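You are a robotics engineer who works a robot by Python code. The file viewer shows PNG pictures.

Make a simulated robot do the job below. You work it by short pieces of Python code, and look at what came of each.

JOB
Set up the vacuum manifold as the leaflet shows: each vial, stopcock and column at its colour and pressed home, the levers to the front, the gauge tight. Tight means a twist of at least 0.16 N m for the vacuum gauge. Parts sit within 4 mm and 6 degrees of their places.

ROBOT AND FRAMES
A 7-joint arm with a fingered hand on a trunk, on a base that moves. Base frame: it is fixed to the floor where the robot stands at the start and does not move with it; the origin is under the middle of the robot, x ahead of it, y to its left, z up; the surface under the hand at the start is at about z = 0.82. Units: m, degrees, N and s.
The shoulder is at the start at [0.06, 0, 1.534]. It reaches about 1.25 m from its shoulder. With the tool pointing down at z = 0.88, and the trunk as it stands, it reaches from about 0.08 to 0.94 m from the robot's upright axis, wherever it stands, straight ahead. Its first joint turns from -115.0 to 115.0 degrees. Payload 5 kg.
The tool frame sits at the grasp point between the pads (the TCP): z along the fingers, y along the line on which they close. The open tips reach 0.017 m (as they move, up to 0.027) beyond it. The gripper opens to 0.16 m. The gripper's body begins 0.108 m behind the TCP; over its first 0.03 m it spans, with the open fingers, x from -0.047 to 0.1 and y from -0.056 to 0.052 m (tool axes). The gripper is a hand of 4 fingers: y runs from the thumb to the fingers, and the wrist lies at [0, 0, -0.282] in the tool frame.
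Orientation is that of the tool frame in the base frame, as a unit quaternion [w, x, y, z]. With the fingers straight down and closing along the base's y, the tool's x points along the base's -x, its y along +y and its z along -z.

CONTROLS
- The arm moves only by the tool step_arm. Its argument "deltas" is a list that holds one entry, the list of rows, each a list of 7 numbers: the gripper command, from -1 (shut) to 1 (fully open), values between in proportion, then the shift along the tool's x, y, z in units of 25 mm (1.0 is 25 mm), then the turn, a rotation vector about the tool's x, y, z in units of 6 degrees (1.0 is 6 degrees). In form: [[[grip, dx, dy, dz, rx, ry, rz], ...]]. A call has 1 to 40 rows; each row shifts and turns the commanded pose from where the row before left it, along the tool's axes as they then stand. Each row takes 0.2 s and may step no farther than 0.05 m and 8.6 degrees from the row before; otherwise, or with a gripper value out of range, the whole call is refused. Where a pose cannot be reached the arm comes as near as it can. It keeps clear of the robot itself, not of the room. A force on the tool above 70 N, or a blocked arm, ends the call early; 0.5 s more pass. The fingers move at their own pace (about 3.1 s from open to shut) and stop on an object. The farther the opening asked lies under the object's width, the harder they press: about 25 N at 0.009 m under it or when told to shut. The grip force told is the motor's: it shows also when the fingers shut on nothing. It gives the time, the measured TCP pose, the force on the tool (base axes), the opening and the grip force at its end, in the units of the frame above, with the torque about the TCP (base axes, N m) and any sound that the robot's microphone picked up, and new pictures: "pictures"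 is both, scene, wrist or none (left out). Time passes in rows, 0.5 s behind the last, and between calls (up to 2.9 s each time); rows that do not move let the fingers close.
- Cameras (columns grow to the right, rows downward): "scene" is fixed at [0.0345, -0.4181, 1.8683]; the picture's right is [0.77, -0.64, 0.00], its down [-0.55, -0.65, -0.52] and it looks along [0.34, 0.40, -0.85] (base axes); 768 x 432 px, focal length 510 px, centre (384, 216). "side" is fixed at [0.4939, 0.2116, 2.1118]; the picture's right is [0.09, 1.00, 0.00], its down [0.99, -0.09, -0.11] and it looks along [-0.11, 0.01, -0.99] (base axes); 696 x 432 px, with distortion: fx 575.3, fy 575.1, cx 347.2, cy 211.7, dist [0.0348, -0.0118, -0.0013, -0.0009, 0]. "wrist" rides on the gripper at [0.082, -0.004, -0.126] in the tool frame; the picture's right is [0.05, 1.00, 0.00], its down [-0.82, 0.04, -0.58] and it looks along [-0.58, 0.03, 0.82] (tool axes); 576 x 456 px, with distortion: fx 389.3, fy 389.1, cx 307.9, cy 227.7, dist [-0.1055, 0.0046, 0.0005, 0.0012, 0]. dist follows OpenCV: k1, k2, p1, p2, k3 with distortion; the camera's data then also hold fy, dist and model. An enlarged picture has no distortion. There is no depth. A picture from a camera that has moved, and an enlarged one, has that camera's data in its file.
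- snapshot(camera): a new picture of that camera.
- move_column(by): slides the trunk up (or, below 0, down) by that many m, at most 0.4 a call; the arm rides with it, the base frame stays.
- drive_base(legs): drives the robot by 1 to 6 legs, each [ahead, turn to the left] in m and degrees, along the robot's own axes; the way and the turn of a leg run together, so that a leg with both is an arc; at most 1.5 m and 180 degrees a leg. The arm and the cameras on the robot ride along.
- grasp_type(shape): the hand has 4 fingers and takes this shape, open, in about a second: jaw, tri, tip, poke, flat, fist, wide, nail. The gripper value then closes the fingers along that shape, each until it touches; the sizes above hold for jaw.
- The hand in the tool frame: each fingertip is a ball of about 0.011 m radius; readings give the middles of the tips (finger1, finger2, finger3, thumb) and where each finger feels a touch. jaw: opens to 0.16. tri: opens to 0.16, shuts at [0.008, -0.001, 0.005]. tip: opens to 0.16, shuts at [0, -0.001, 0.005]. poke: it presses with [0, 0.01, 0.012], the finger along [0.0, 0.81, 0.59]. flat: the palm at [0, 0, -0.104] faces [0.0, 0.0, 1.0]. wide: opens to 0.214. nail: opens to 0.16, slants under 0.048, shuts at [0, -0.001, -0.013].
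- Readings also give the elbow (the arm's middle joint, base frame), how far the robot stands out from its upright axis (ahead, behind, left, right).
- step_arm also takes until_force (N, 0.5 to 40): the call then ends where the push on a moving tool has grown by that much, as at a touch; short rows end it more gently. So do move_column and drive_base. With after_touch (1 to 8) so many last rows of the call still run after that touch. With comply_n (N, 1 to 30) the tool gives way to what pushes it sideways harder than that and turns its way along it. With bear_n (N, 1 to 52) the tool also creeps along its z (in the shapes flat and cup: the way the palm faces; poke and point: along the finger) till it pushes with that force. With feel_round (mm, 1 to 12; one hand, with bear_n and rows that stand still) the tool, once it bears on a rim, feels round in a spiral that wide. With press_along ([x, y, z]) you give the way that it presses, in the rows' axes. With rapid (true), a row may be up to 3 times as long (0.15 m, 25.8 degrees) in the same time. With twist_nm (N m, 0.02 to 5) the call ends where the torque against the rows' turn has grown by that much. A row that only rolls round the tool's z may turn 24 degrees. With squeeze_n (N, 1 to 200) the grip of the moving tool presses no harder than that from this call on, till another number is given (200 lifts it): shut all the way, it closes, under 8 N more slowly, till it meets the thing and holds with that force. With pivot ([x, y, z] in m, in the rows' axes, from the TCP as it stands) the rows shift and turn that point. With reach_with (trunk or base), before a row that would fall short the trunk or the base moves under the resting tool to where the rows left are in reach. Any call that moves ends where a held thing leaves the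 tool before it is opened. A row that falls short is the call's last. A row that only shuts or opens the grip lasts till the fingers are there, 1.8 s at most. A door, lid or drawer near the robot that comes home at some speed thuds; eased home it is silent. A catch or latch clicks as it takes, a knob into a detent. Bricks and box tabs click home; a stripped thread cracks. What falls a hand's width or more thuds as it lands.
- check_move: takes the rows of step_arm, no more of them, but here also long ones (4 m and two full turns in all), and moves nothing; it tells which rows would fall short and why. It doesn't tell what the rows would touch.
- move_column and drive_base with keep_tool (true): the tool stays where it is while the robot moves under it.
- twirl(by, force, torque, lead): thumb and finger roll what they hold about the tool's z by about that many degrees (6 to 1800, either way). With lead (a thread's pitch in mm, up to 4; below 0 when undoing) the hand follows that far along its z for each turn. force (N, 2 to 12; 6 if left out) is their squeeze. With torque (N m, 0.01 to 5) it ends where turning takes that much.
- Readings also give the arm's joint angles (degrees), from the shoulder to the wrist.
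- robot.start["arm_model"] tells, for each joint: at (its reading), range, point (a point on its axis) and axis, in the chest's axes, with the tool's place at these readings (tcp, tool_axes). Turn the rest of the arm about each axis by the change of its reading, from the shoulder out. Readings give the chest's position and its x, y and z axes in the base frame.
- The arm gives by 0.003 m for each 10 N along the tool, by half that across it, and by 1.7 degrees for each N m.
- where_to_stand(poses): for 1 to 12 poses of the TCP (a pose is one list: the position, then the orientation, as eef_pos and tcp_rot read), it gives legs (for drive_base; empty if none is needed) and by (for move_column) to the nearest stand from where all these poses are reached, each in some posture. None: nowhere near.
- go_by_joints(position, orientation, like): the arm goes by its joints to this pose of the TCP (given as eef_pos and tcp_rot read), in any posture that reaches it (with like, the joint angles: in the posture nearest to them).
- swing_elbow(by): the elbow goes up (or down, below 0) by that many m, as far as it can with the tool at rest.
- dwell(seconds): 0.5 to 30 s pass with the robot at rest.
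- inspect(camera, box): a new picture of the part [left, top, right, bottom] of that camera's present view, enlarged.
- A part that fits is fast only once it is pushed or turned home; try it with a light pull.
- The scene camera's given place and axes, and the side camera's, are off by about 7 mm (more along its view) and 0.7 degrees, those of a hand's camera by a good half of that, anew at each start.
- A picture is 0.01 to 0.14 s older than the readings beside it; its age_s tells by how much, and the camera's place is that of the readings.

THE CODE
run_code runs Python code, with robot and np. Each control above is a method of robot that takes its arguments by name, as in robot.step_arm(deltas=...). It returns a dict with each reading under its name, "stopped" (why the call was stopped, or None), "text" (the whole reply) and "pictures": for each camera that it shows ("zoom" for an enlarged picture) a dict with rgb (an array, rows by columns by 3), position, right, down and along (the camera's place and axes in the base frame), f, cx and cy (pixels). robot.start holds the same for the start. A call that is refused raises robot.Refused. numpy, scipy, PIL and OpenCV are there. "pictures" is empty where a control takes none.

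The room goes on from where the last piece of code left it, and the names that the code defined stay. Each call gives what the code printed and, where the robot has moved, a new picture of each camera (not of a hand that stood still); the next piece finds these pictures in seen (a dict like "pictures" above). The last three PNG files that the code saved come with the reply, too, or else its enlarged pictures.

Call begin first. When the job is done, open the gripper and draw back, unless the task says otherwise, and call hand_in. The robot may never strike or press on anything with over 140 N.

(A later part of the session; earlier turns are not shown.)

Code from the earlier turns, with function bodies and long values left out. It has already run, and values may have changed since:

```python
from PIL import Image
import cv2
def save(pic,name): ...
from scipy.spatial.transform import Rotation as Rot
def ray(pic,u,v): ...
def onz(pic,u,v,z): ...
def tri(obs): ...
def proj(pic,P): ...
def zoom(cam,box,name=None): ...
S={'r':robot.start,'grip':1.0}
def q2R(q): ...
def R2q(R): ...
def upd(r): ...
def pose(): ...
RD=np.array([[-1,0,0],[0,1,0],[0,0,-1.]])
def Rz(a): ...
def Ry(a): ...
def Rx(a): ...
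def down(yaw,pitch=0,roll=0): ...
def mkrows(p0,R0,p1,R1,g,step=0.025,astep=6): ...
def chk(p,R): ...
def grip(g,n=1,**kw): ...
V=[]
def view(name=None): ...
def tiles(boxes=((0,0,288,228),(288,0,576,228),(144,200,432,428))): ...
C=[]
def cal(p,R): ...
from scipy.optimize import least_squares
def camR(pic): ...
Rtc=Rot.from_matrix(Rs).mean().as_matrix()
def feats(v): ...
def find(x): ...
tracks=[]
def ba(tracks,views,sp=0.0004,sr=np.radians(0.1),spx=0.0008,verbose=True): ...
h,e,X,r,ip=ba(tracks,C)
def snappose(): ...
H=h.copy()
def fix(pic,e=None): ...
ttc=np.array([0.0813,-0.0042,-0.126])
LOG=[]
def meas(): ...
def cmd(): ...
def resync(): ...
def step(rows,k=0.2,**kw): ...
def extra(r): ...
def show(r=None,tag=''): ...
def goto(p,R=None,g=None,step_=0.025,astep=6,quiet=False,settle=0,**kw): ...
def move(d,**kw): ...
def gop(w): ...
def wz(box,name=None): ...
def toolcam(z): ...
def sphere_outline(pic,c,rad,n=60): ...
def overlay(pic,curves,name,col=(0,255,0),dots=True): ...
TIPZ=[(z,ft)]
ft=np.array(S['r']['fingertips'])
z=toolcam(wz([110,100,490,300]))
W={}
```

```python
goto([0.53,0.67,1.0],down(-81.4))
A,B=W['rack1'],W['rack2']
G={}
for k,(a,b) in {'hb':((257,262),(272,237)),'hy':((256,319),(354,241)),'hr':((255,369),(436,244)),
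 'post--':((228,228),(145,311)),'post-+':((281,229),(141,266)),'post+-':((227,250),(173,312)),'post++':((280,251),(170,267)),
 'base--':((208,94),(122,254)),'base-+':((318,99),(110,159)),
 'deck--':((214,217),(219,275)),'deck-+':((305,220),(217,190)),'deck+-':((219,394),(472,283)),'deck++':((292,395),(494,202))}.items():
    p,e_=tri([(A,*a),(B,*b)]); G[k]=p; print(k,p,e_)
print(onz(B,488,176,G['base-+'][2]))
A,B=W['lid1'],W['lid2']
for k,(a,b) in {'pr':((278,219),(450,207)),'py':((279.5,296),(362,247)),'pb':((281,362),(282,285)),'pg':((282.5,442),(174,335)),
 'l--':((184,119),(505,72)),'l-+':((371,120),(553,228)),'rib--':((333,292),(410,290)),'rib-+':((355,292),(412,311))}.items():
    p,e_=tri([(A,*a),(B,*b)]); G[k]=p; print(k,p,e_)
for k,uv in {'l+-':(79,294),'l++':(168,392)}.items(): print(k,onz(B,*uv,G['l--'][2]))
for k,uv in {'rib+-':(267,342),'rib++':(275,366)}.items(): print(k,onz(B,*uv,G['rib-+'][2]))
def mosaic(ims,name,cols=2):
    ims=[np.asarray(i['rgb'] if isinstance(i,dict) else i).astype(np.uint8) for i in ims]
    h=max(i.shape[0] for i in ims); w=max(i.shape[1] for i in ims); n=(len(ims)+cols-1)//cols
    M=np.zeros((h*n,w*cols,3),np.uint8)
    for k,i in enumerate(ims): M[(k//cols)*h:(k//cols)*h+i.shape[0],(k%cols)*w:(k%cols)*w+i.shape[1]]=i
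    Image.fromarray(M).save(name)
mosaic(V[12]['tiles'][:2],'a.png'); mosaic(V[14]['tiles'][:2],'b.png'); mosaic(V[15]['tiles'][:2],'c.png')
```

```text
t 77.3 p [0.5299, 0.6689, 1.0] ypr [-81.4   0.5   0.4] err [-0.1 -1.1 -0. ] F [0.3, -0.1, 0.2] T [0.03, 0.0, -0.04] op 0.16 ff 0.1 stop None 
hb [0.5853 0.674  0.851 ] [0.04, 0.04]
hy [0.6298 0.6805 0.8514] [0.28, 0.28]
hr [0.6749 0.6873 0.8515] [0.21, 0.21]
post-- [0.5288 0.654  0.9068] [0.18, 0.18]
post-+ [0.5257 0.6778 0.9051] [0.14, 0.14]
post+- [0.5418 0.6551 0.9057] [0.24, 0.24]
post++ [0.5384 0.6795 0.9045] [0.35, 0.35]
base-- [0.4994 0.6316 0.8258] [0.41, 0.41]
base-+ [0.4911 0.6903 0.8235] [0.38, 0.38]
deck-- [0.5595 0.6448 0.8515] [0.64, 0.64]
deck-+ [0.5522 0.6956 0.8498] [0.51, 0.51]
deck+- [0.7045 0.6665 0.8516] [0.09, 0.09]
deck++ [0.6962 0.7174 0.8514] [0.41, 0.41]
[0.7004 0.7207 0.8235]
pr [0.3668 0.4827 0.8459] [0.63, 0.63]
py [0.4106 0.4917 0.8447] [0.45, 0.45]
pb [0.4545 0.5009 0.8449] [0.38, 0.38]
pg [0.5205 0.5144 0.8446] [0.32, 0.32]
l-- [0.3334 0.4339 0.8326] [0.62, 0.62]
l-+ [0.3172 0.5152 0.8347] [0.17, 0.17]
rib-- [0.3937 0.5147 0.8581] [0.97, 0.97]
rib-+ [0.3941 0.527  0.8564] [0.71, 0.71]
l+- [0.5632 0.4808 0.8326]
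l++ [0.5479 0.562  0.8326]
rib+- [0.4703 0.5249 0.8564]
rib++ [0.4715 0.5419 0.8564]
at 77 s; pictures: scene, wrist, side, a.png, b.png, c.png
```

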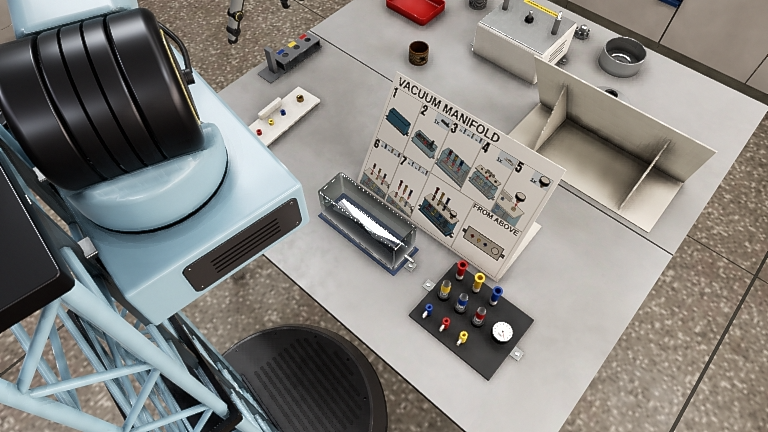

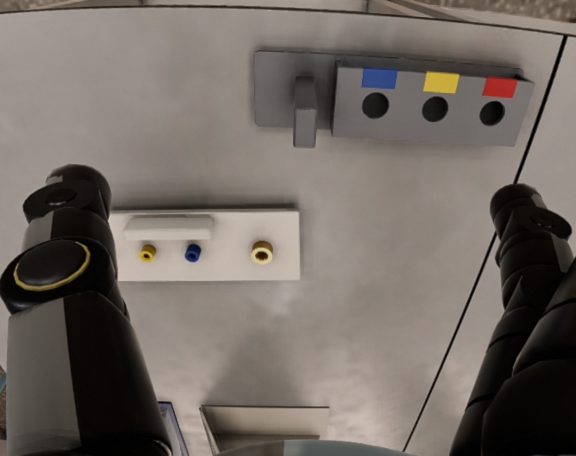

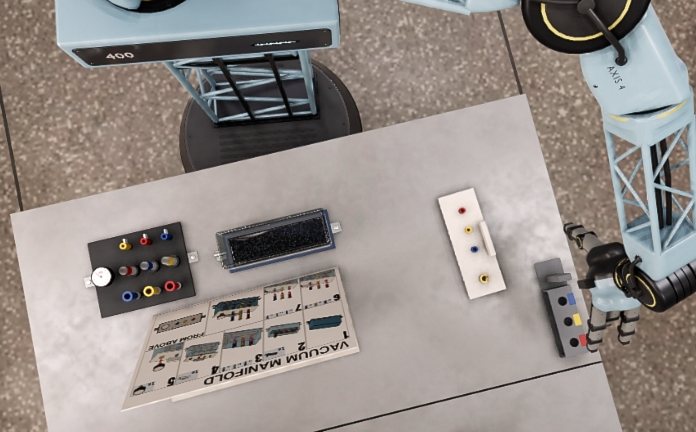

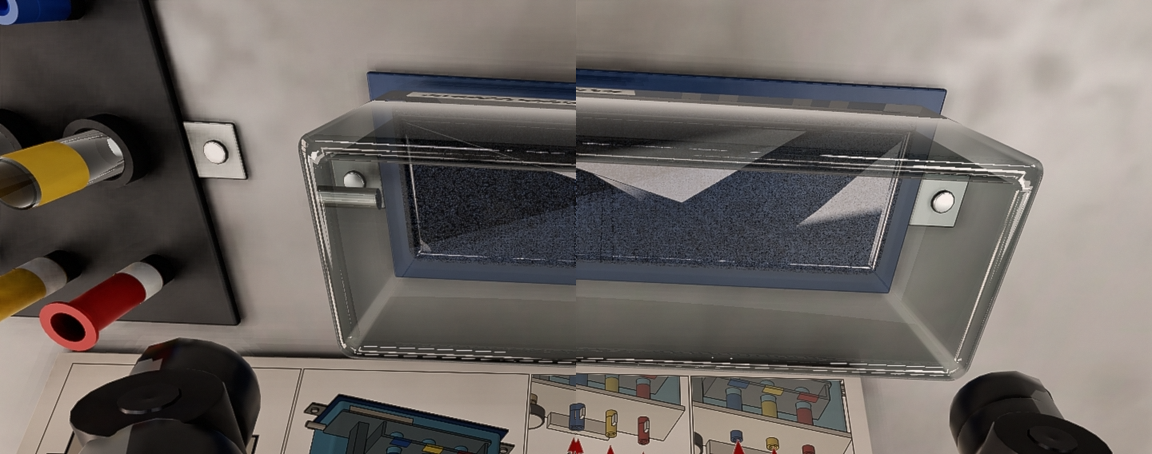

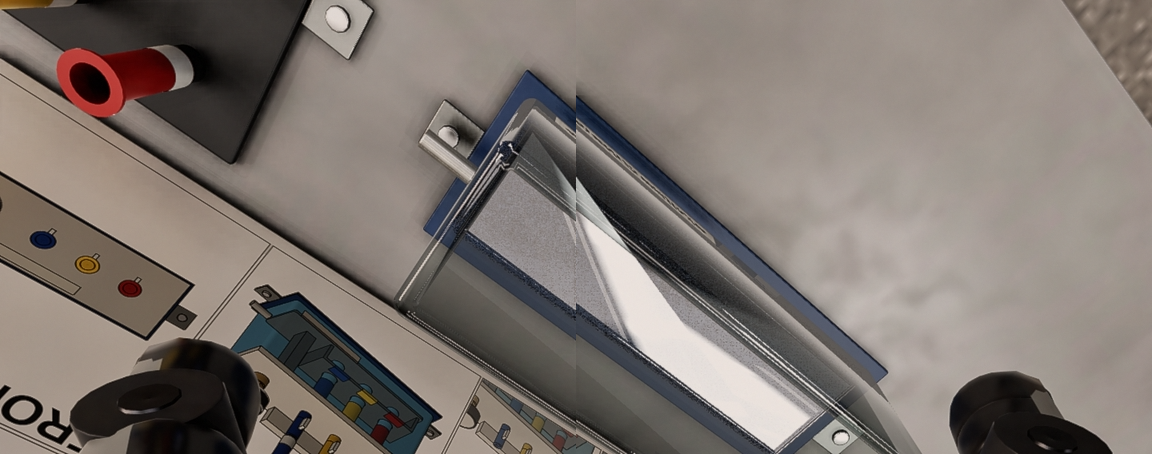

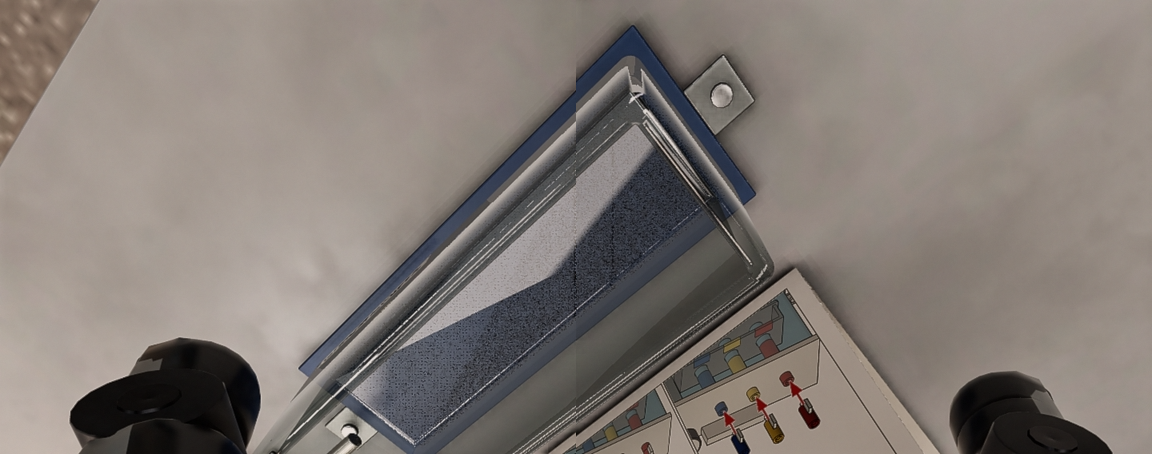

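```python
_,EE,_,_,_=ba(tracks,C,verbose=False)
def T(i,x,y):
    k=0 if x<576 else 1
    return (fix(V[i]['tiles'][k],EE[C.index(i)]),x-576*k,y)
for k,o in {'bFR':[T(12,368,71),T(14,528,70),T(15,299,370)],'bFL':[T(12,946,89),T(14,888,374),T(15,633,25)],'boltL':[T(12,942,201),T(14,841,437),T(15,722,96)],'bBL':[T(12,889,292),T(15,756,194)],'bBR':[T(12,395,276),T(14,424,229)],'rBL':[T(12,963,378),T(15,772,276)],'rBR':[T(12,347,357),T(14,396,307)],'rFRin':[T(12,318,158),T(14,510,152)],'rFLin':[T(12,1024,184),T(15,637,96)]}.items():
    p,e_=tri(o); G[k]=p; print(k,p,e_)
ctr=(G['bFR']+G['bFL']+G['bBL']+G['bBR'])/4; d=G['bFL']-G['bFR']+G['bBL']-G['bBR']; print(ctr,np.degrees(np.arctan2(-d[0],d[1])),np.linalg.norm(d)/2,np.linalg.norm(G['bFL']-G['bBL']))
print(S['r']['text'])
```

```text
bFR [ 0.3703 -0.0567  0.826 ] [0.58, 0.49, 1.02]
bFL [0.3353 0.1811 0.826 ] [0.6, 0.47, 0.16]
boltL [0.3775 0.1999 0.8262] [0.22, 0.47, 0.6]
bBL [0.4231 0.1944 0.8257] [0.24, 0.24]
bBR [ 0.4577 -0.044   0.8268] [0.13, 0.13]
rBL [0.4164 0.1846 0.928 ] [0.59, 0.59]
rBR [ 0.4508 -0.0371  0.9237] [0.73, 0.73]
rFRin [ 0.3806 -0.0449  0.9217] [1.91, 1.91]
rFLin [0.3477 0.174  0.9219] [2.68, 2.68]
[0.3966 0.0687 0.8261] 8.30282224634044 0.24059765405912192 0.08879922742137464
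time_s: 77.3
eef_pos: [0.5299, 0.6689, 1.0]
tcp_rot: [-0.001, 0.652, 0.758, 0.005]
force: [0.3, -0.1, 0.2]
wrist_torque: [0.03, 0.0, -0.04]
opening: 0.16
finger_force: 0.1
shape: tip
fingertips: [[0.0297, 0.1252, -0.015], [0.0001, 0.0917, 0.006], [-0.0303, 0.1253, -0.0149], [-0.0005, -0.093, 0.0054]]
joint angles: [-74.9, 81.7, -38.4, 66.6, 54.7, 48.6, 17.2]
elbow: [0.2156, 0.4719, 1.5645]
joints allow a turn about the tool's z of: [160.0, -240.0]
trunk travel left (down, up): [-0.884, 0.106]
robot x, y, heading: [-0.0012, 0.0001, 0.1]
stands out: [0.674, 0.31, 0.774, 0.35]
chest position: [0.0002, 0.0011, 1.5262]
chest axes: [[1.0, 0.0001, -0.0001], [-0.0001, 1.0, -0.0003], [0.0001, 0.0003, 1.0]]
at 77 s; pictures: none, as the robot has not moved
```

```python
def onx(pic,u,v,x):
    o,d=ray(pic,u,v); return o+d*(x-o[0])/d[0]
w=toolcam(robot.start['pictures']['wrist'])
for nm,uv in {'th1':(207,202),'th2':(92,257),'f1':(411,203),'f2':(494,272)}.items():
    print(nm,[onx(w,*uv,x) for x in (0.010,0.014,0.018)])
goto([0.42,0.40,1.05],down(-40),g=gop(0.014),settle=3)
goto([0.36,0.33,1.05],down(8.6),settle=3)
print(S['r']['fingertips'])
print(chk([0.40,-0.10,1.15],down(45,45)))
print(chk([0.40,-0.10,1.15],down(45,-45)))
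```

```text
th1 [array([ 0.01  , -0.0334, -0.0163]), array([ 0.014 , -0.0317, -0.0227]), array([ 0.018 , -0.03  , -0.0291])]
th2 [array([ 0.01  , -0.0605, -0.0478]), array([ 0.014 , -0.0573, -0.0525]), array([ 0.018 , -0.054 , -0.0572])]
f1 [array([ 0.01  ,  0.0392, -0.012 ]), array([ 0.014 ,  0.0368, -0.0187]), array([ 0.018 ,  0.0345, -0.0254])]
f2 [array([ 0.01  ,  0.0556, -0.049 ]), array([ 0.014 ,  0.0524, -0.0536]), array([ 0.018 ,  0.0491, -0.0582])]
 t 80.8 p [0.42, 0.3998, 1.0502] ypr [-40.   -0.2   0.2] err [ 0.  -0.2  0.2] F [0.05, -0.47, 0.0] T [0.0, 0.0, 0.01] op 0.0157 ff 0.1 stop None 
 t 83.5 p [0.3603, 0.3281, 1.0506] ypr [ 8.7  0.  -0.2] err [ 0.3 -1.9  0.6] F [-0.25, -0.27, -0.14] T [0.03, 0.01, -0.02] op 0.0147 ff 0.1 stop None 
[[0.0301, 0.125, -0.0146], [-0.0004, 0.0176, 0.006], [-0.0293, 0.125, -0.0152], [-0.0004, -0.0197, 0.0039]]
every row is in reach
fingertips at the last pose, as now bent (base frame): [[0.305, -0.019, 1.18], [0.385, -0.09, 1.144], [0.335, 0.011, 1.138], [0.413, -0.116, 1.145]]
would fall short: row 3, 4, 5, 6, 7, 8, 9 (row 3: joint 4 at its end (1 is at the shoulder); short by 0.02 m and 3.0 degrees; another posture of the arm reaches the last pose; with reach_with the robot looks for a place from which the rows are in reach)
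fingertips at the last pose, as now bent (base frame): [[0.29, -0.034, 1.138], [0.391, -0.084, 1.144], [0.32, -0.004, 1.18], [0.417, -0.112, 1.146]]
at 84 s; pictures: scene, wrist, side
```

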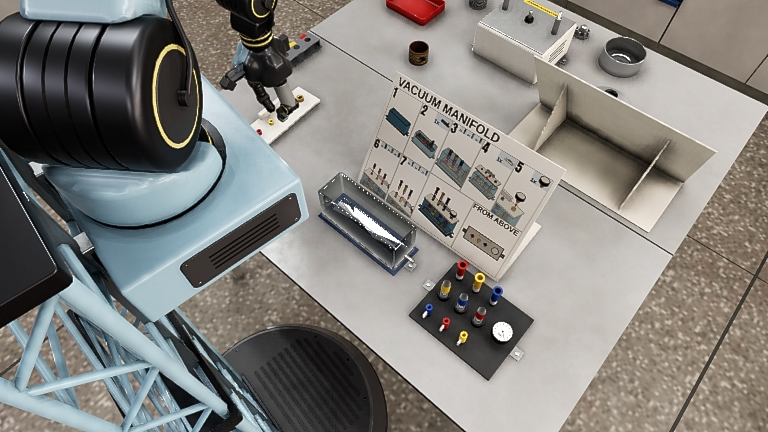

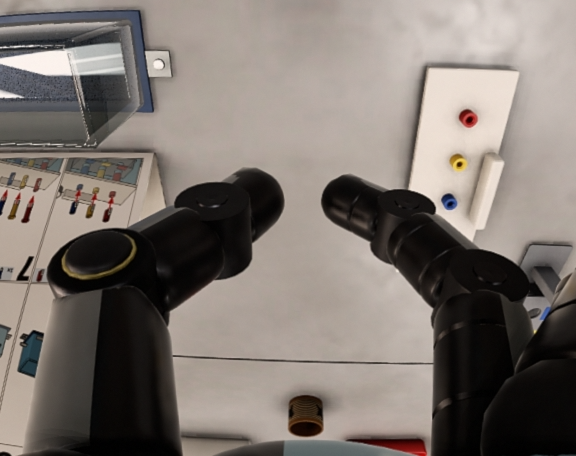

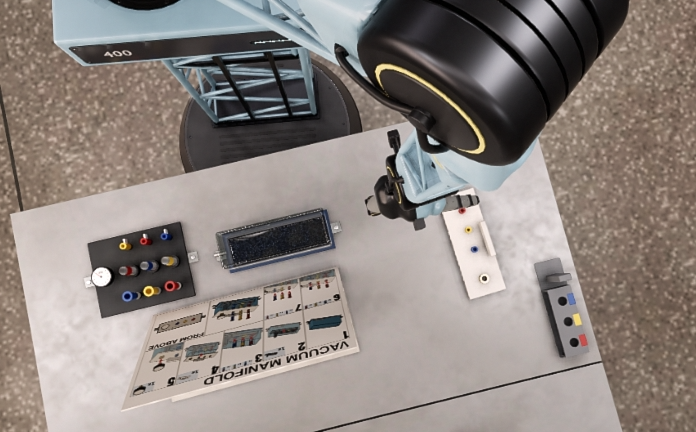

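```python
for k,o in {'flBR':[T(12,420,252),T(14,468,231),T(15,415,445)],'flBL':[T(12,874,272),T(14,775,451),T(15,700,207)]}.items():
    p,e_=tri(o); G[k]=p; print(k,p,e_)
goto([0.48,0.60,1.02],down(-50),g=gop(0.045))
Rg=down(-81.55,0,-4)
goto([0.5337,0.6666,0.98],Rg)
goto([0.5337,0.6666,0.935],Rg,step_=0.015,settle=3)
z=wz([200,80,420,280]); W['post']=z
def boxpts(c,yaw,lx,ly,n=12):
    R=Rz(yaw); out=[]
    cs=[(-1,-1),(1,-1),(1,1),(-1,1),(-1,-1)]
    for a,b in zip(cs[:-1],cs[1:]):
        for t in np.linspace(0,1,n,endpoint=False):
            out.append(np.array(c)+R@np.array([(a[0]+(b[0]-a[0])*t)*lx/2,(a[1]+(b[1]-a[1])*t)*ly/2,0]))
    return out
def circ(c,r,n=36): return [np.array(c)+r*np.array([np.cos(t),np.sin(t),0]) for t in np.linspace(0,2*np.pi,n,endpoint=False)]
def pj(z,pts): return [proj(z,p) for p in pts]
overlay(z,[pj(z,boxpts([0.5337,0.6666,0.9055],8.45,0.012,0.024,6))],'a.png')
print(S['r']['fingertips'])
```

```text
flBR [ 0.4397 -0.0297  0.8367] [0.45, 0.84, 1.07]
flBL [0.4081 0.1713 0.8448] [2.88, 2.59, 0.98]
 t 86.5 p [0.4802, 0.5982, 1.0203] ypr [-50.1  -0.3  -0. ] err [ 0.2 -1.8  0.3] F [0.0, -0.1, 0.3] T [-0.02, -0.01, -0.02] op 0.0442 ff 0.1 stop None 
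 t 88.1 p [0.5343, 0.666, 0.9808] ypr [-81.4  -0.2   4. ] err [ 0.6 -0.6  0.8] F [0.8, 0.1, -0.3] T [-0.03, 0.02, 0.0] op 0.0442 ff 0.0 stop None 
 t 89.5 p [0.534, 0.6658, 0.9349] ypr [-81.3  -0.1   4.1] err [ 0.3 -0.8 -0.1] F [-0.04, 0.14, -0.43] T [0.02, -0.02, -0.01] op 0.0442 ff 0.1 stop None 
[[0.0301, 0.125, -0.0146], [-0.0006, 0.0331, 0.006], [-0.0293, 0.125, -0.0152], [0.0002, -0.0349, 0.0038]]
at 90 s; pictures: scene, wrist, side, a.png
```

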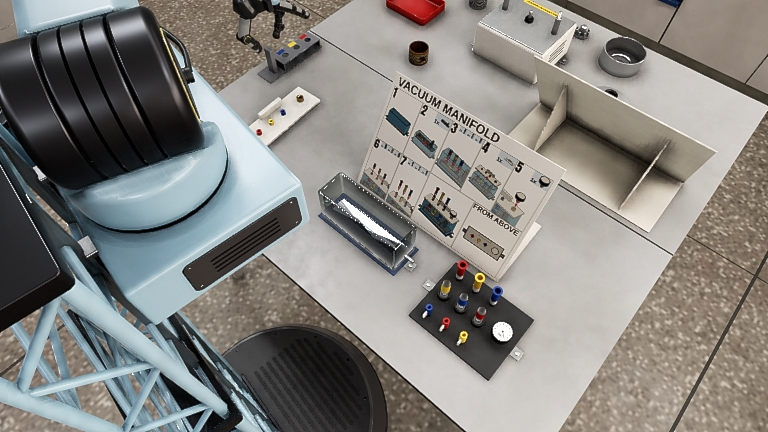

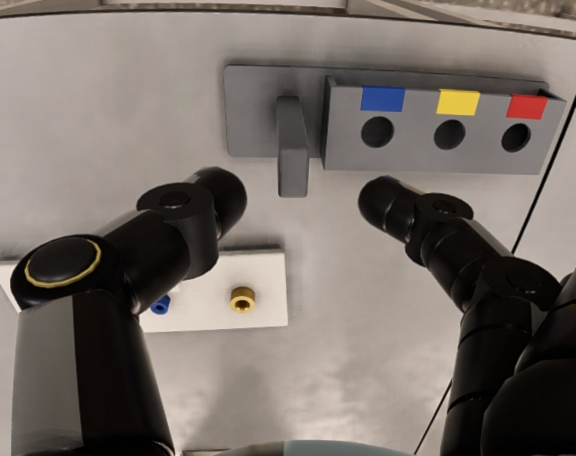

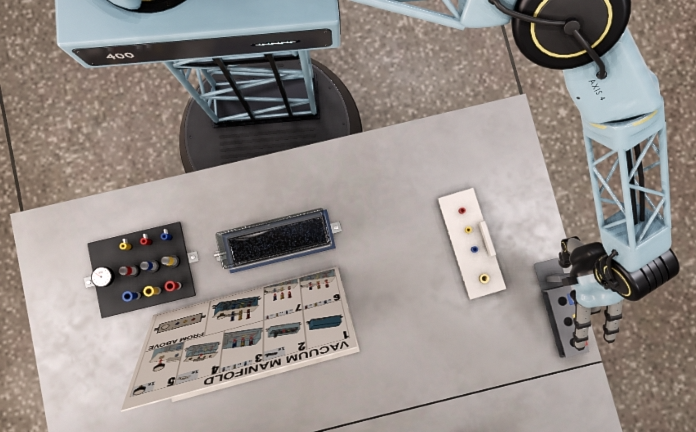

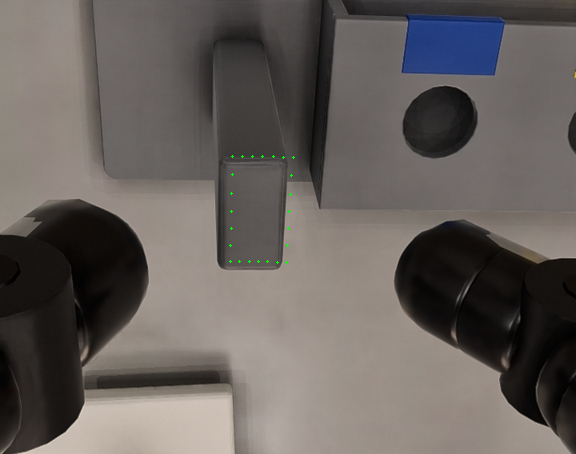

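```python
goto([0.5325,0.6662,0.9045],Rg,g=gop(0.03),step_=0.008,settle=2,until_force=5)
r=grip(-1,3,squeeze_n=20); show(r); print(r['fingertips'])
W['rg0']=wz([150,30,576,330],'a.png')
move([0,0,0.025],step_=0.004,settle=3); print(S['r']['fingertips'])
W['rg1']=wz([150,30,576,330],'b.png')
zoom('scene',[230,10,340,100],'c.png')
print(S['r']['text'])
```

```text
t 91.3 p [0.5323, 0.6669, 0.904] ypr [-81.3  -0.1   4. ] err [-0.2  0.7 -0.5] F [-0.38, -0.08, -0.03] T [0.0, 0.02, 0.03] op 0.0309 ff 0.0 stop None 
 t 93.5 p [0.5324, 0.667, 0.9038] ypr [-81.3  -0.1   4. ] err [-0.1  0.7 -0.6] F [-0.09, 0.04, 0.05] T [0.01, 0.03, 0.02] op 0.0103 ff 20.0 stop None touch: [-, [-0.0002, 0.0053, 0.0058], -, [-0.0007, -0.0085, 0.0043]]
[[0.0299, 0.1019, 0.0012], [-0.0001, 0.0141, 0.006], [-0.03, 0.104, 0.0002], [0.0007, -0.0173, 0.0028]]
 t 95.7 p [0.5331, 0.6645, 0.9285] ypr [-81.3  -0.1   4. ] err [ 0.6 -1.8 -0.9] F [0.06, 0.05, -0.59] T [0.01, 0.09, -0.02] op 0.0103 ff 20.2 stop None touch: [-, [-0.0001, 0.0065, 0.0049], -, [0.0, -0.0073, 0.0045]]
[[0.0301, 0.094, 0.0047], [-0.0001, 0.0141, 0.006], [-0.0305, 0.0947, 0.0036], [0.0007, -0.0173, 0.0028]]
time_s: 95.7
eef_pos: [0.5331, 0.6645, 0.9285]
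tcp_rot: [0.023, 0.651, 0.758, 0.026]
force: [-0.1, 0.2, -1.7]
mean force: [0.06, 0.05, -0.59]
wrist_torque: [0.01, 0.09, -0.02]
opening: 0.0103
finger_force: 20.2
shape: tip
fingertips: [[0.0301, 0.094, 0.0047], [-0.0001, 0.0141, 0.006], [-0.0305, 0.0947, 0.0036], [0.0007, -0.0173, 0.0028]]
touch: [-, [-0.0001, 0.0065, 0.0049], -, [0.0, -0.0073, 0.0045]]
joint angles: [-75.0, 87.9, -37.7, 63.3, 55.8, 42.6, 18.5]
elbow: [0.2148, 0.4743, 1.5109]
joints allow a turn about the tool's z of: [160.0, -250.0]
trunk travel left (down, up): [-0.882, 0.108]
robot x, y, heading: [-0.0012, 0.0001, 0.1]
stands out: [0.645, 0.31, 0.77, 0.35]
chest position: [0.0005, 0.0008, 1.5267]
chest axes: [[1.0, 0.0, -0.0001], [0.0, 1.0, -0.0004], [0.0001, 0.0004, 1.0]]
at 96 s; pictures: scene, wrist, side, a.png, b.png, c.png
```

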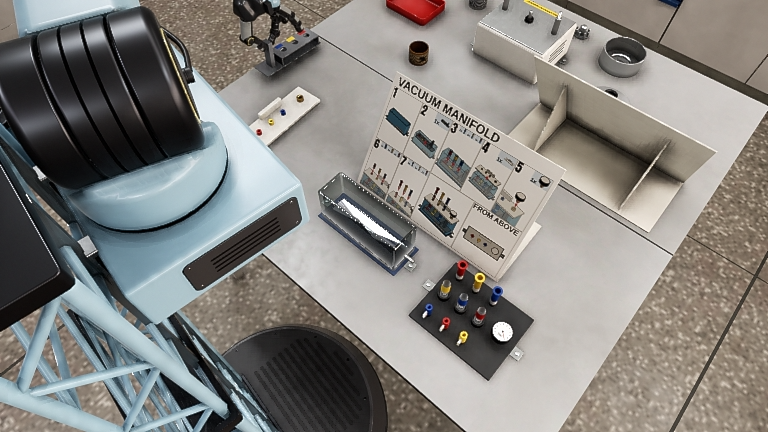

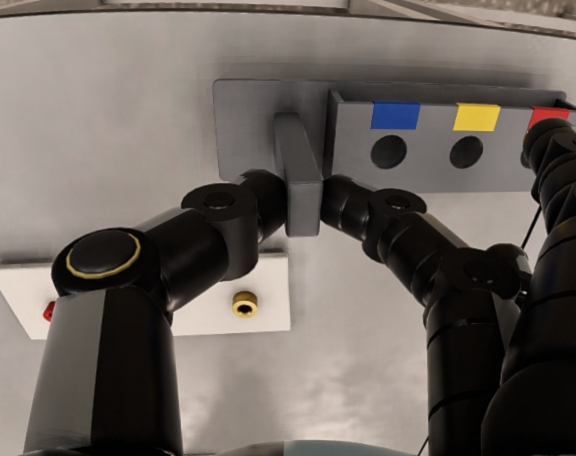

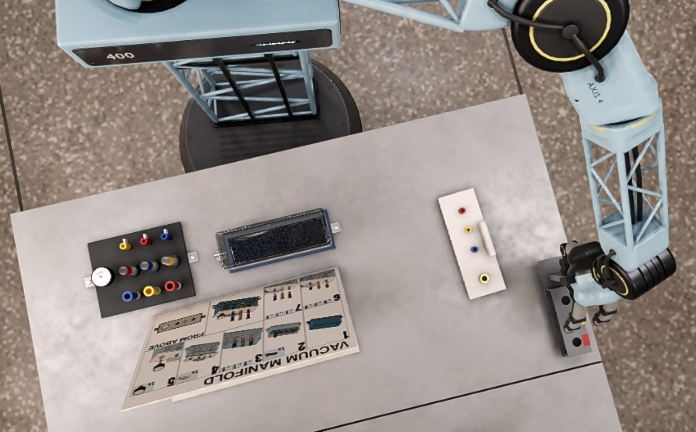

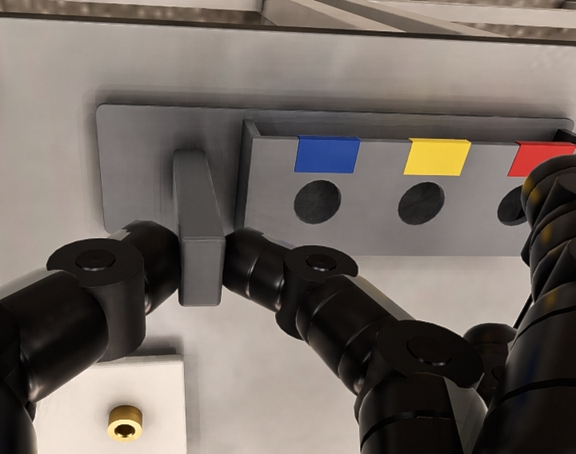

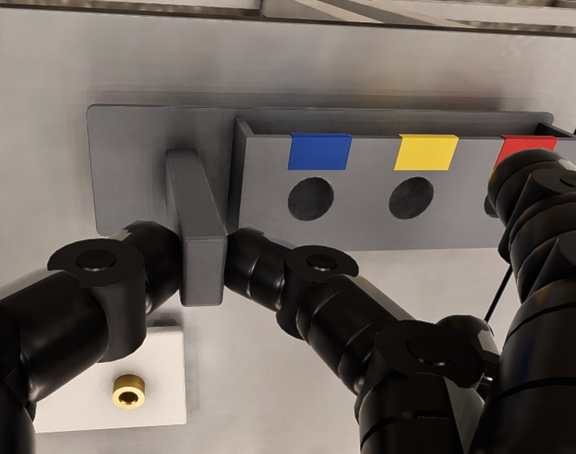

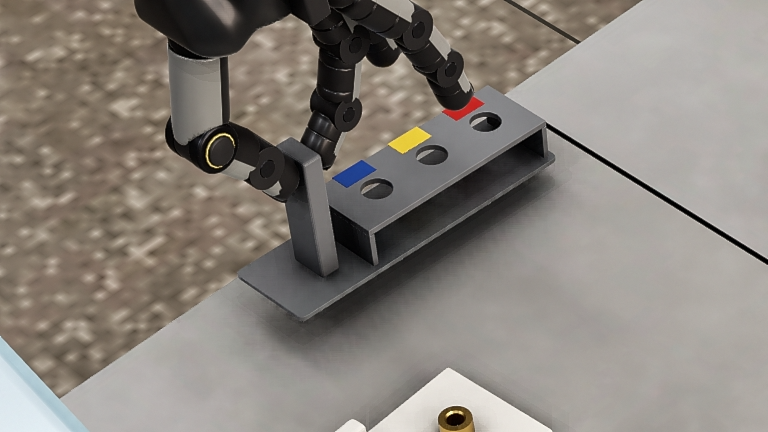

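```python
r=upd(robot.dwell(seconds=2)); print(r['fingertips'],r['finger_force'],r['mean force'],r['wrist_torque'])
r=grip(gop(0.002),6); print(r['fingertips'],r['finger_force'],r['opening'])
r=upd(robot.dwell(seconds=2)); print(r['fingertips'],r['finger_force'],r['mean force'],r['wrist_torque'])
W['rg2']=wz([150,30,576,330],'b.png')
```

```text
[[0.0301, 0.094, 0.0047], [-0.0001, 0.0141, 0.006], [-0.0305, 0.0947, 0.0036], [0.0007, -0.0173, 0.0028]] 19.7 [0.13, -0.08, -0.84] [0.02, 0.03, -0.01]
[[0.0301, 0.094, 0.0047], [-0.0001, 0.0141, 0.006], [-0.0305, 0.0947, 0.0036], [0.0007, -0.0173, 0.0028]] 20.3 0.0103
[[0.0301, 0.094, 0.0047], [-0.0001, 0.0141, 0.006], [-0.0305, 0.0947, 0.0036], [0.0007, -0.0173, 0.0028]] 19.9 [0.27, -0.05, -0.96] [0.01, 0.09, -0.02]
at 101 s; pictures: scene, wrist, side, b.png
```

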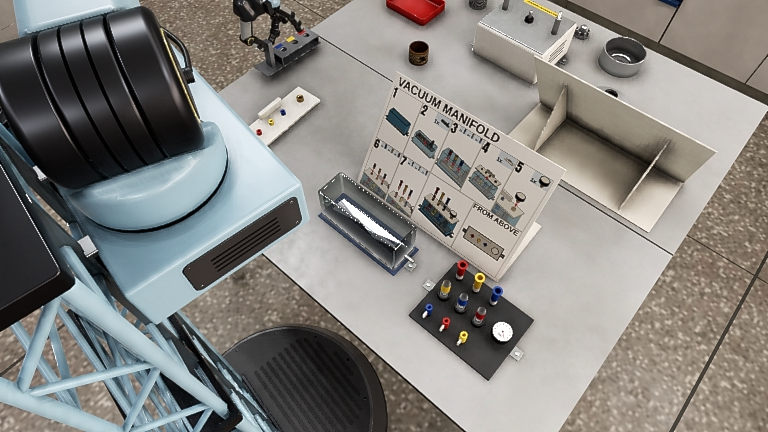

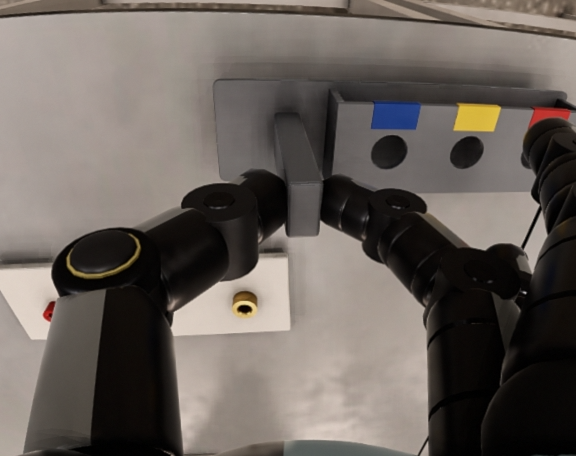

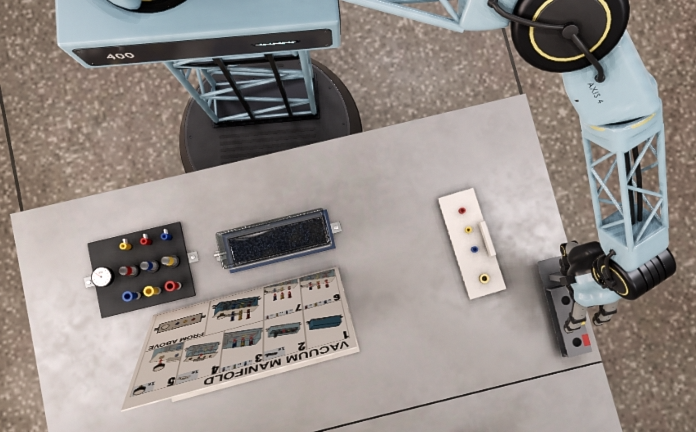

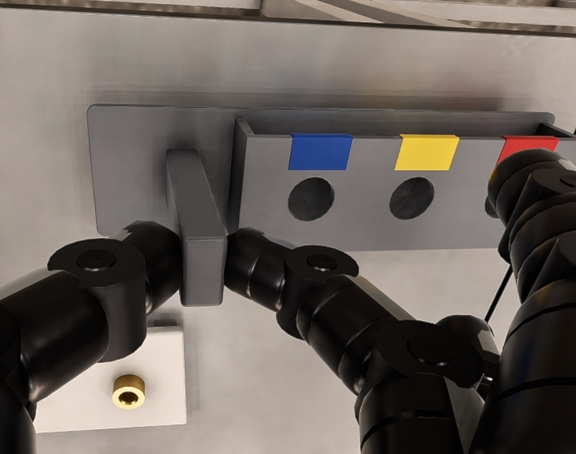

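```python
goto([0.5325,0.6662,0.9045],Rg,g=-1,step_=0.004,settle=2)
for sq in [12,8,5,3]:
    r=grip(-1,8,squeeze_n=sq); print(sq,r['fingertips'],r['finger_force'],r['opening'],r['mean force'])
r=grip(gop(0.025),8); print('open',r['fingertips'],r['finger_force'],r['opening'])
r=upd(robot.dwell(seconds=2)); print(r['fingertips'])
for sq in [5,10,20]:
    r=grip(gop(0.003),8,squeeze_n=sq); print(sq,r['fingertips'],r['finger_force'],r['opening'],r['mean force'])
    r=upd(robot.dwell(seconds=2)); print(r['fingertips'])
```

```text
t 102.9 p [0.5323, 0.6667, 0.9041] ypr [-81.9  -0.    4. ] err [-0.2  0.5 -0.4] F [0.23, 0.1, 0.02] T [-0.04, 0.0, -0.01] op 0.0104 ff 20.4 stop None touch: [-, [0.0003, 0.0056, 0.0053], -, [-0.0002, -0.0082, 0.0038]]
12 [[0.0301, 0.094, 0.0047], [-0.0001, 0.0141, 0.006], [-0.0305, 0.0947, 0.0036], [-0.0003, -0.0181, 0.0041]] 11.8 0.0099 [-0.05, -0.01, 0.47]
8 [[0.0301, 0.094, 0.0047], [-0.0001, 0.0141, 0.006], [-0.0305, 0.0947, 0.0036], [0.0002, -0.0195, 0.0037]] 8.1 0.0107 [0.2, -0.34, 0.59]
5 [[0.0297, 0.098, 0.0032], [-0.0001, 0.0141, 0.006], [-0.0302, 0.0998, 0.002], [0.0002, -0.0195, 0.0037]] 5.0 0.0109 [0.01, 0.11, 0.54]
3 [[0.0298, 0.1111, -0.0027], [0.0, 0.0143, 0.0057], [-0.0304, 0.1096, -0.0033], [0.0002, -0.0195, 0.0037]] 3.3 0.0103 [-0.44, 0.06, 1.15]
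open [[0.0297, 0.1214, -0.0129], [0.0006, 0.0232, 0.0072], [-0.0306, 0.1239, -0.0146], [0.0001, -0.0248, 0.0044]] 0.0 0.0235
[[0.0297, 0.1214, -0.0129], [0.0006, 0.0232, 0.0072], [-0.0306, 0.1239, -0.0146], [0.0001, -0.0248, 0.0044]]
5 [[0.0297, 0.1053, 0.0009], [-0.0003, 0.0154, 0.0077], [-0.0301, 0.1018, 0.0022], [0.0004, -0.0169, 0.0042]] 5.1 0.0082 [-0.06, 0.03, 0.18]
[[0.0297, 0.1053, 0.0009], [-0.0003, 0.0154, 0.0077], [-0.03, 0.0999, 0.0023], [0.0004, -0.0169, 0.0042]]
10 [[0.0298, 0.0948, 0.0052], [0.0, 0.0151, 0.0066], [-0.0297, 0.0945, 0.0038], [0.0004, -0.0169, 0.0042]] 10.5 0.0076 [0.1, 0.07, 0.12]
[[0.0298, 0.0948, 0.0052], [0.0, 0.0151, 0.0066], [-0.0297, 0.0945, 0.0038], [0.0004, -0.0169, 0.0042]]
20 [[0.0299, 0.0944, 0.0032], [0.0, 0.0151, 0.0066], [-0.0305, 0.0945, 0.0047], [0.0005, -0.016, 0.004]] 20.0 0.0085 [0.0, -0.02, -0.11]
[[0.0299, 0.0944, 0.0032], [0.0, 0.0151, 0.0066], [-0.0305, 0.0945, 0.0047], [0.0005, -0.016, 0.004]]
at 127 s; pictures: scene, wrist, side
```

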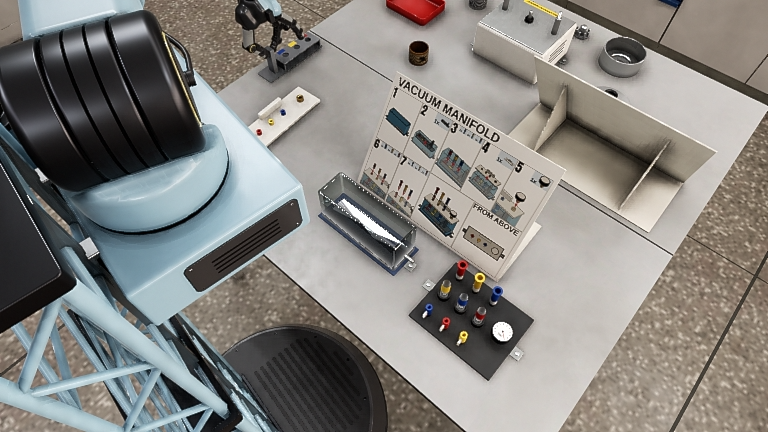

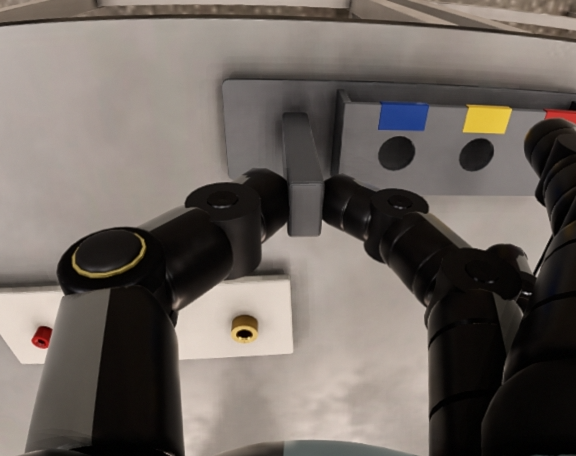

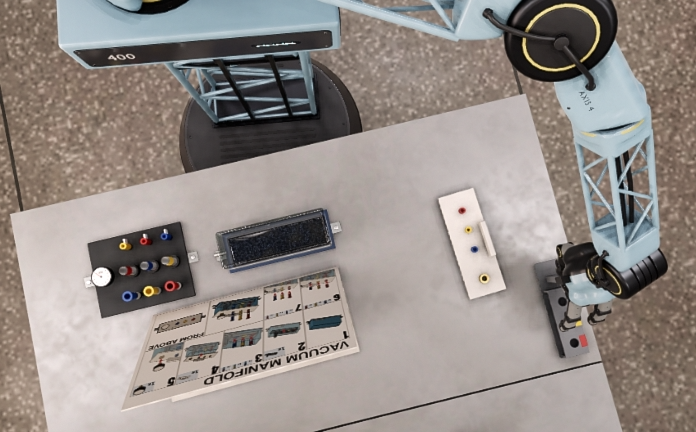

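```python
def pnp(obs,x0=np.zeros(6),c=np.zeros(3),prior=None):
    # obs: list of (pic, X, uv); rigid motion about c
    def res(x):
        R=Rot.from_rotvec(x[:3]).as_matrix()
        r=np.concatenate([proj(p,R@(np.array(X)-c)+c+x[3:])-np.array(uv) for p,X,uv in obs])
        if prior is not None: r=np.r_[r,x/np.array(prior)]
        return r
    s=least_squares(res,x0); return s.x,np.sqrt(np.mean(s.fun**2))
A,B=W['rg0'],W['rg1']
f0=[((97,104),.824),((317,201),.851),((421,203),.851),((298,138),.851),((360,139),.851),((355,173),.851),((294,172),.851),((410,139),.851),((470,141),.851),((461,176),.851),((403,175),.851),((183,237),.906),((224,237),.906),((220,305),.906),((181,305),.906)]
f1=[(88,104),(310,199),(411,198),(293,134),(352,135),(347,170),(288,169),(400,135),(458,136),(450,170),(394,169),(186,237),(226,237),(222,304),(183,304)]
X=[onz(A,*uv,z) for uv,z in f0]
Rk=Rz(8.45); pc=np.mean(X[-4:],0); print(pc)
for x in X: print(np.round(Rk.T@(x-pc)*1000,1))
x,e_=pnp([(B,a,b) for a,b in zip(X,f1)],c=np.array([0.5325,0.6662,0.8995]))
print(np.degrees(Rk.T@x[:3]),x[3:],e_)
```

```text
[0.5342 0.6661 0.906 ]
[-38.7  29.2 -82. ]
[ 51.9   0.2 -55. ]
[ 97.3   0.1 -55. ]
[ 39.6  26.  -55. ]
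[ 64.1  26.4 -55. ]
[ 65.3  12.6 -55. ]
[ 40.1  12.5 -55. ]
[ 84.2  26.9 -55. ]
[109.1  26.8 -55. ]
[110.7  12.4 -55. ]
[ 85.7  12.2 -55. ]
[-6.3 12.6  0. ]
[ 6.  12.7  0. ]
[  6.6 -12.7   0. ]
[ -6.3 -12.6   0. ]
[ 0.2431  3.0475 -0.0561] [-0.0008 -0.0014  0.0245] 0.6407857886195684
at 127 s; pictures: none, as the robot has not moved
```

```python
grip(gop(0.028),4)
Rg=down(-81.55,0,-8)
goto([0.5332,0.6662,0.9045],Rg,settle=3)
r=grip(-1,8,squeeze_n=25); show(r); print(r['fingertips'])
W['rg0']=wz([150,30,576,330],'a.png')
move([0,0,0.04],step_=0.005,settle=3); print(S['r']['fingertips'])
W['rg1']=wz([150,30,576,330],'b.png')
zoom('scene',[230,0,340,90],'c.png')
```

```text
t 129.6 p [0.5334, 0.6663, 0.904] ypr [-81.8  -0.1   8. ] err [ 0.2  0.1 -0.5] F [0.08, -0.01, -0.05] T [0.02, -0.03, 0.03] op 0.0277 ff 0.0 stop None 
 t 132.4 p [0.5336, 0.6662, 0.9036] ypr [-81.6  -0.1   8. ] err [ 0.4 -0.  -0.8] F [-0.03, 0.07, -0.04] T [0.03, 0.05, -0.01] op 0.0101 ff 24.5 stop None touch: [-, [0.0003, 0.0067, 0.0059], -, [0.0, -0.0066, 0.0048]]
[[0.0296, 0.095, 0.0044], [0.0003, 0.0141, 0.0066], [-0.0301, 0.1012, 0.0033], [0.0001, -0.0168, 0.0027]]
 t 134.7 p [0.5328, 0.6653, 0.9449] ypr [-81.6  -0.1   7.8] err [-0.4 -0.9  0.5] F [-0.18, 0.18, -1.09] T [0.0, 0.06, -0.01] op 0.0101 ff 24.7 stop None touch: [-, [0.0006, 0.0071, 0.005], -, [-0.0005, -0.0065, 0.0051]]
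[[0.0296, 0.095, 0.0044], [0.0003, 0.0141, 0.0066], [-0.0301, 0.1012, 0.0033], [0.0001, -0.0168, 0.0027]]
at 135 s; pictures: scene, wrist, side, a.png, b.png, c.png
```

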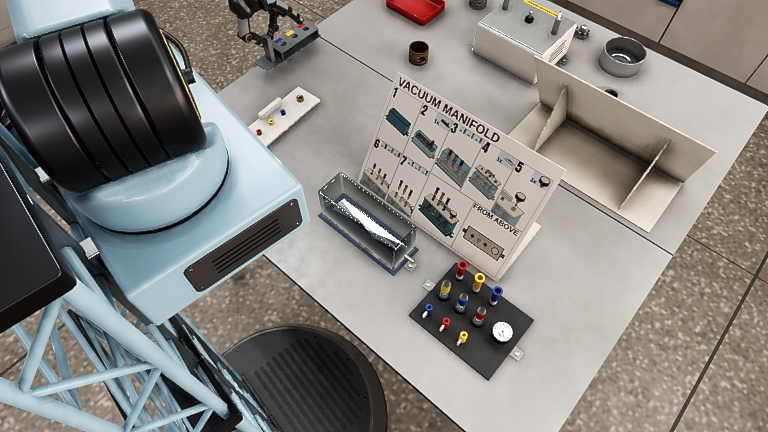

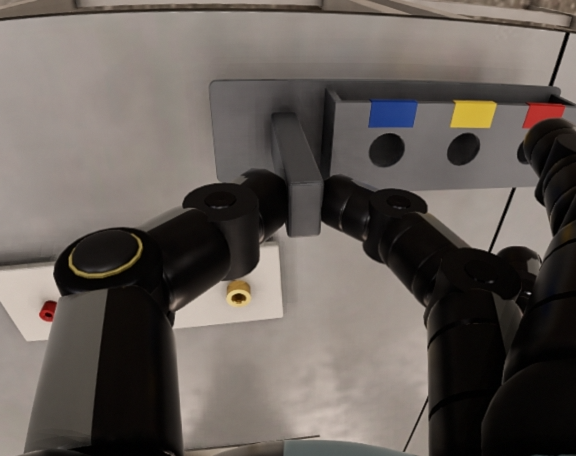

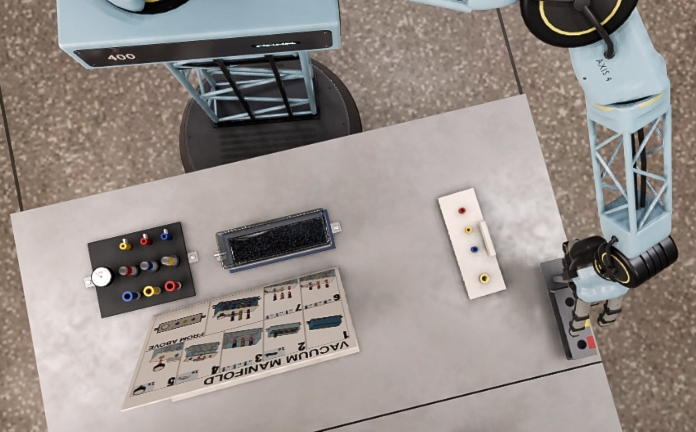

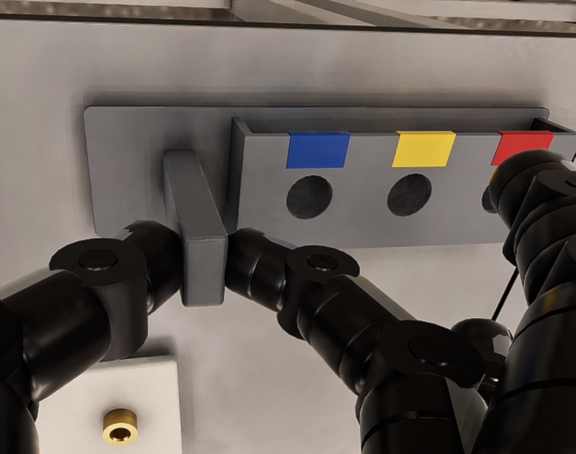

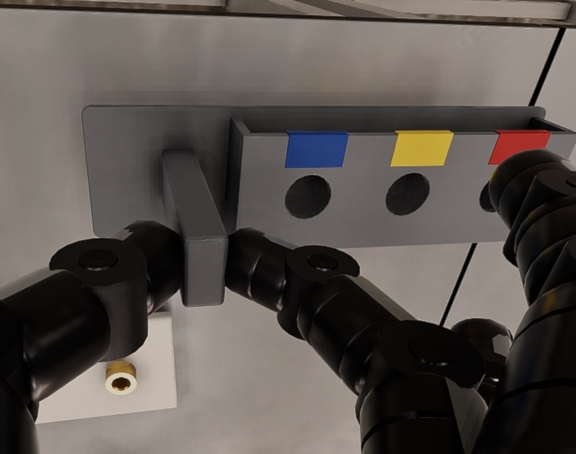

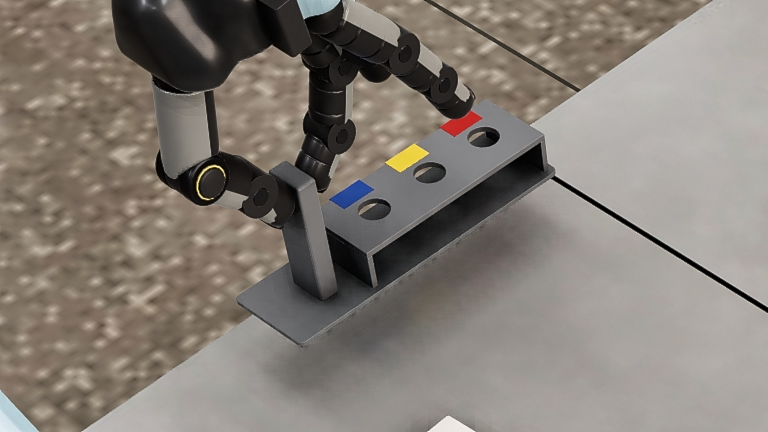

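```python
goto([0.52,0.64,1.05],Rg,step_=0.015)
goto([0.42,0.42,1.06],down(8.35,0,-8.7),step_=0.015,astep=4)
Rt=down(8.35,0,-8.7)
goto([0.4063,0.0024,1.04],Rt,step_=0.018,settle=3)
print(S['r']['joint angles'])
W['rt1']=wz([150,0,576,300],'a.png')
zoom('scene',[300,140,440,290],'b.png')
zoom('side',[195,170,365,300],'c.png')
```

```text
t 136.8 p [0.5199, 0.6392, 1.0505] ypr [-81.3  -0.3   8.1] err [-0.1 -0.8  0.5] F [0.5, -0.1, -1.0] T [0.0, 0.03, 0.02] op 0.0101 ff 25.5 stop None touch: [-, [-0.0006, 0.0071, 0.0047], -, [-0.0002, -0.0063, 0.0053]]
 t 141.9 p [0.4206, 0.4192, 1.0598] ypr [ 7.8 -0.1  8.7] err [ 0.6 -0.8 -0.2] F [-0.6, -0.3, -0.4] T [-0.08, 0.02, 0.01] op 0.01 ff 25.1 stop None touch: [-, [0.0, 0.0064, 0.0049], -, [0.0002, -0.007, 0.0049]]
 t 147.5 p [0.4057, 0.0017, 1.0399] ypr [ 7.8 -0.   8.7] err [-0.6 -0.7 -0.1] F [-0.12, -0.13, -0.59] T [-0.05, -0.02, 0.05] op 0.0101 ff 25.0 stop None touch: [-, [0.0, 0.0067, 0.0048], -, [0.0001, -0.0073, 0.0057]]
[16.1, 57.1, 8.9, 139.7, -3.2, -13.6, -105.8]
at 148 s; pictures: scene, wrist, side, a.png, b.png, c.png
```

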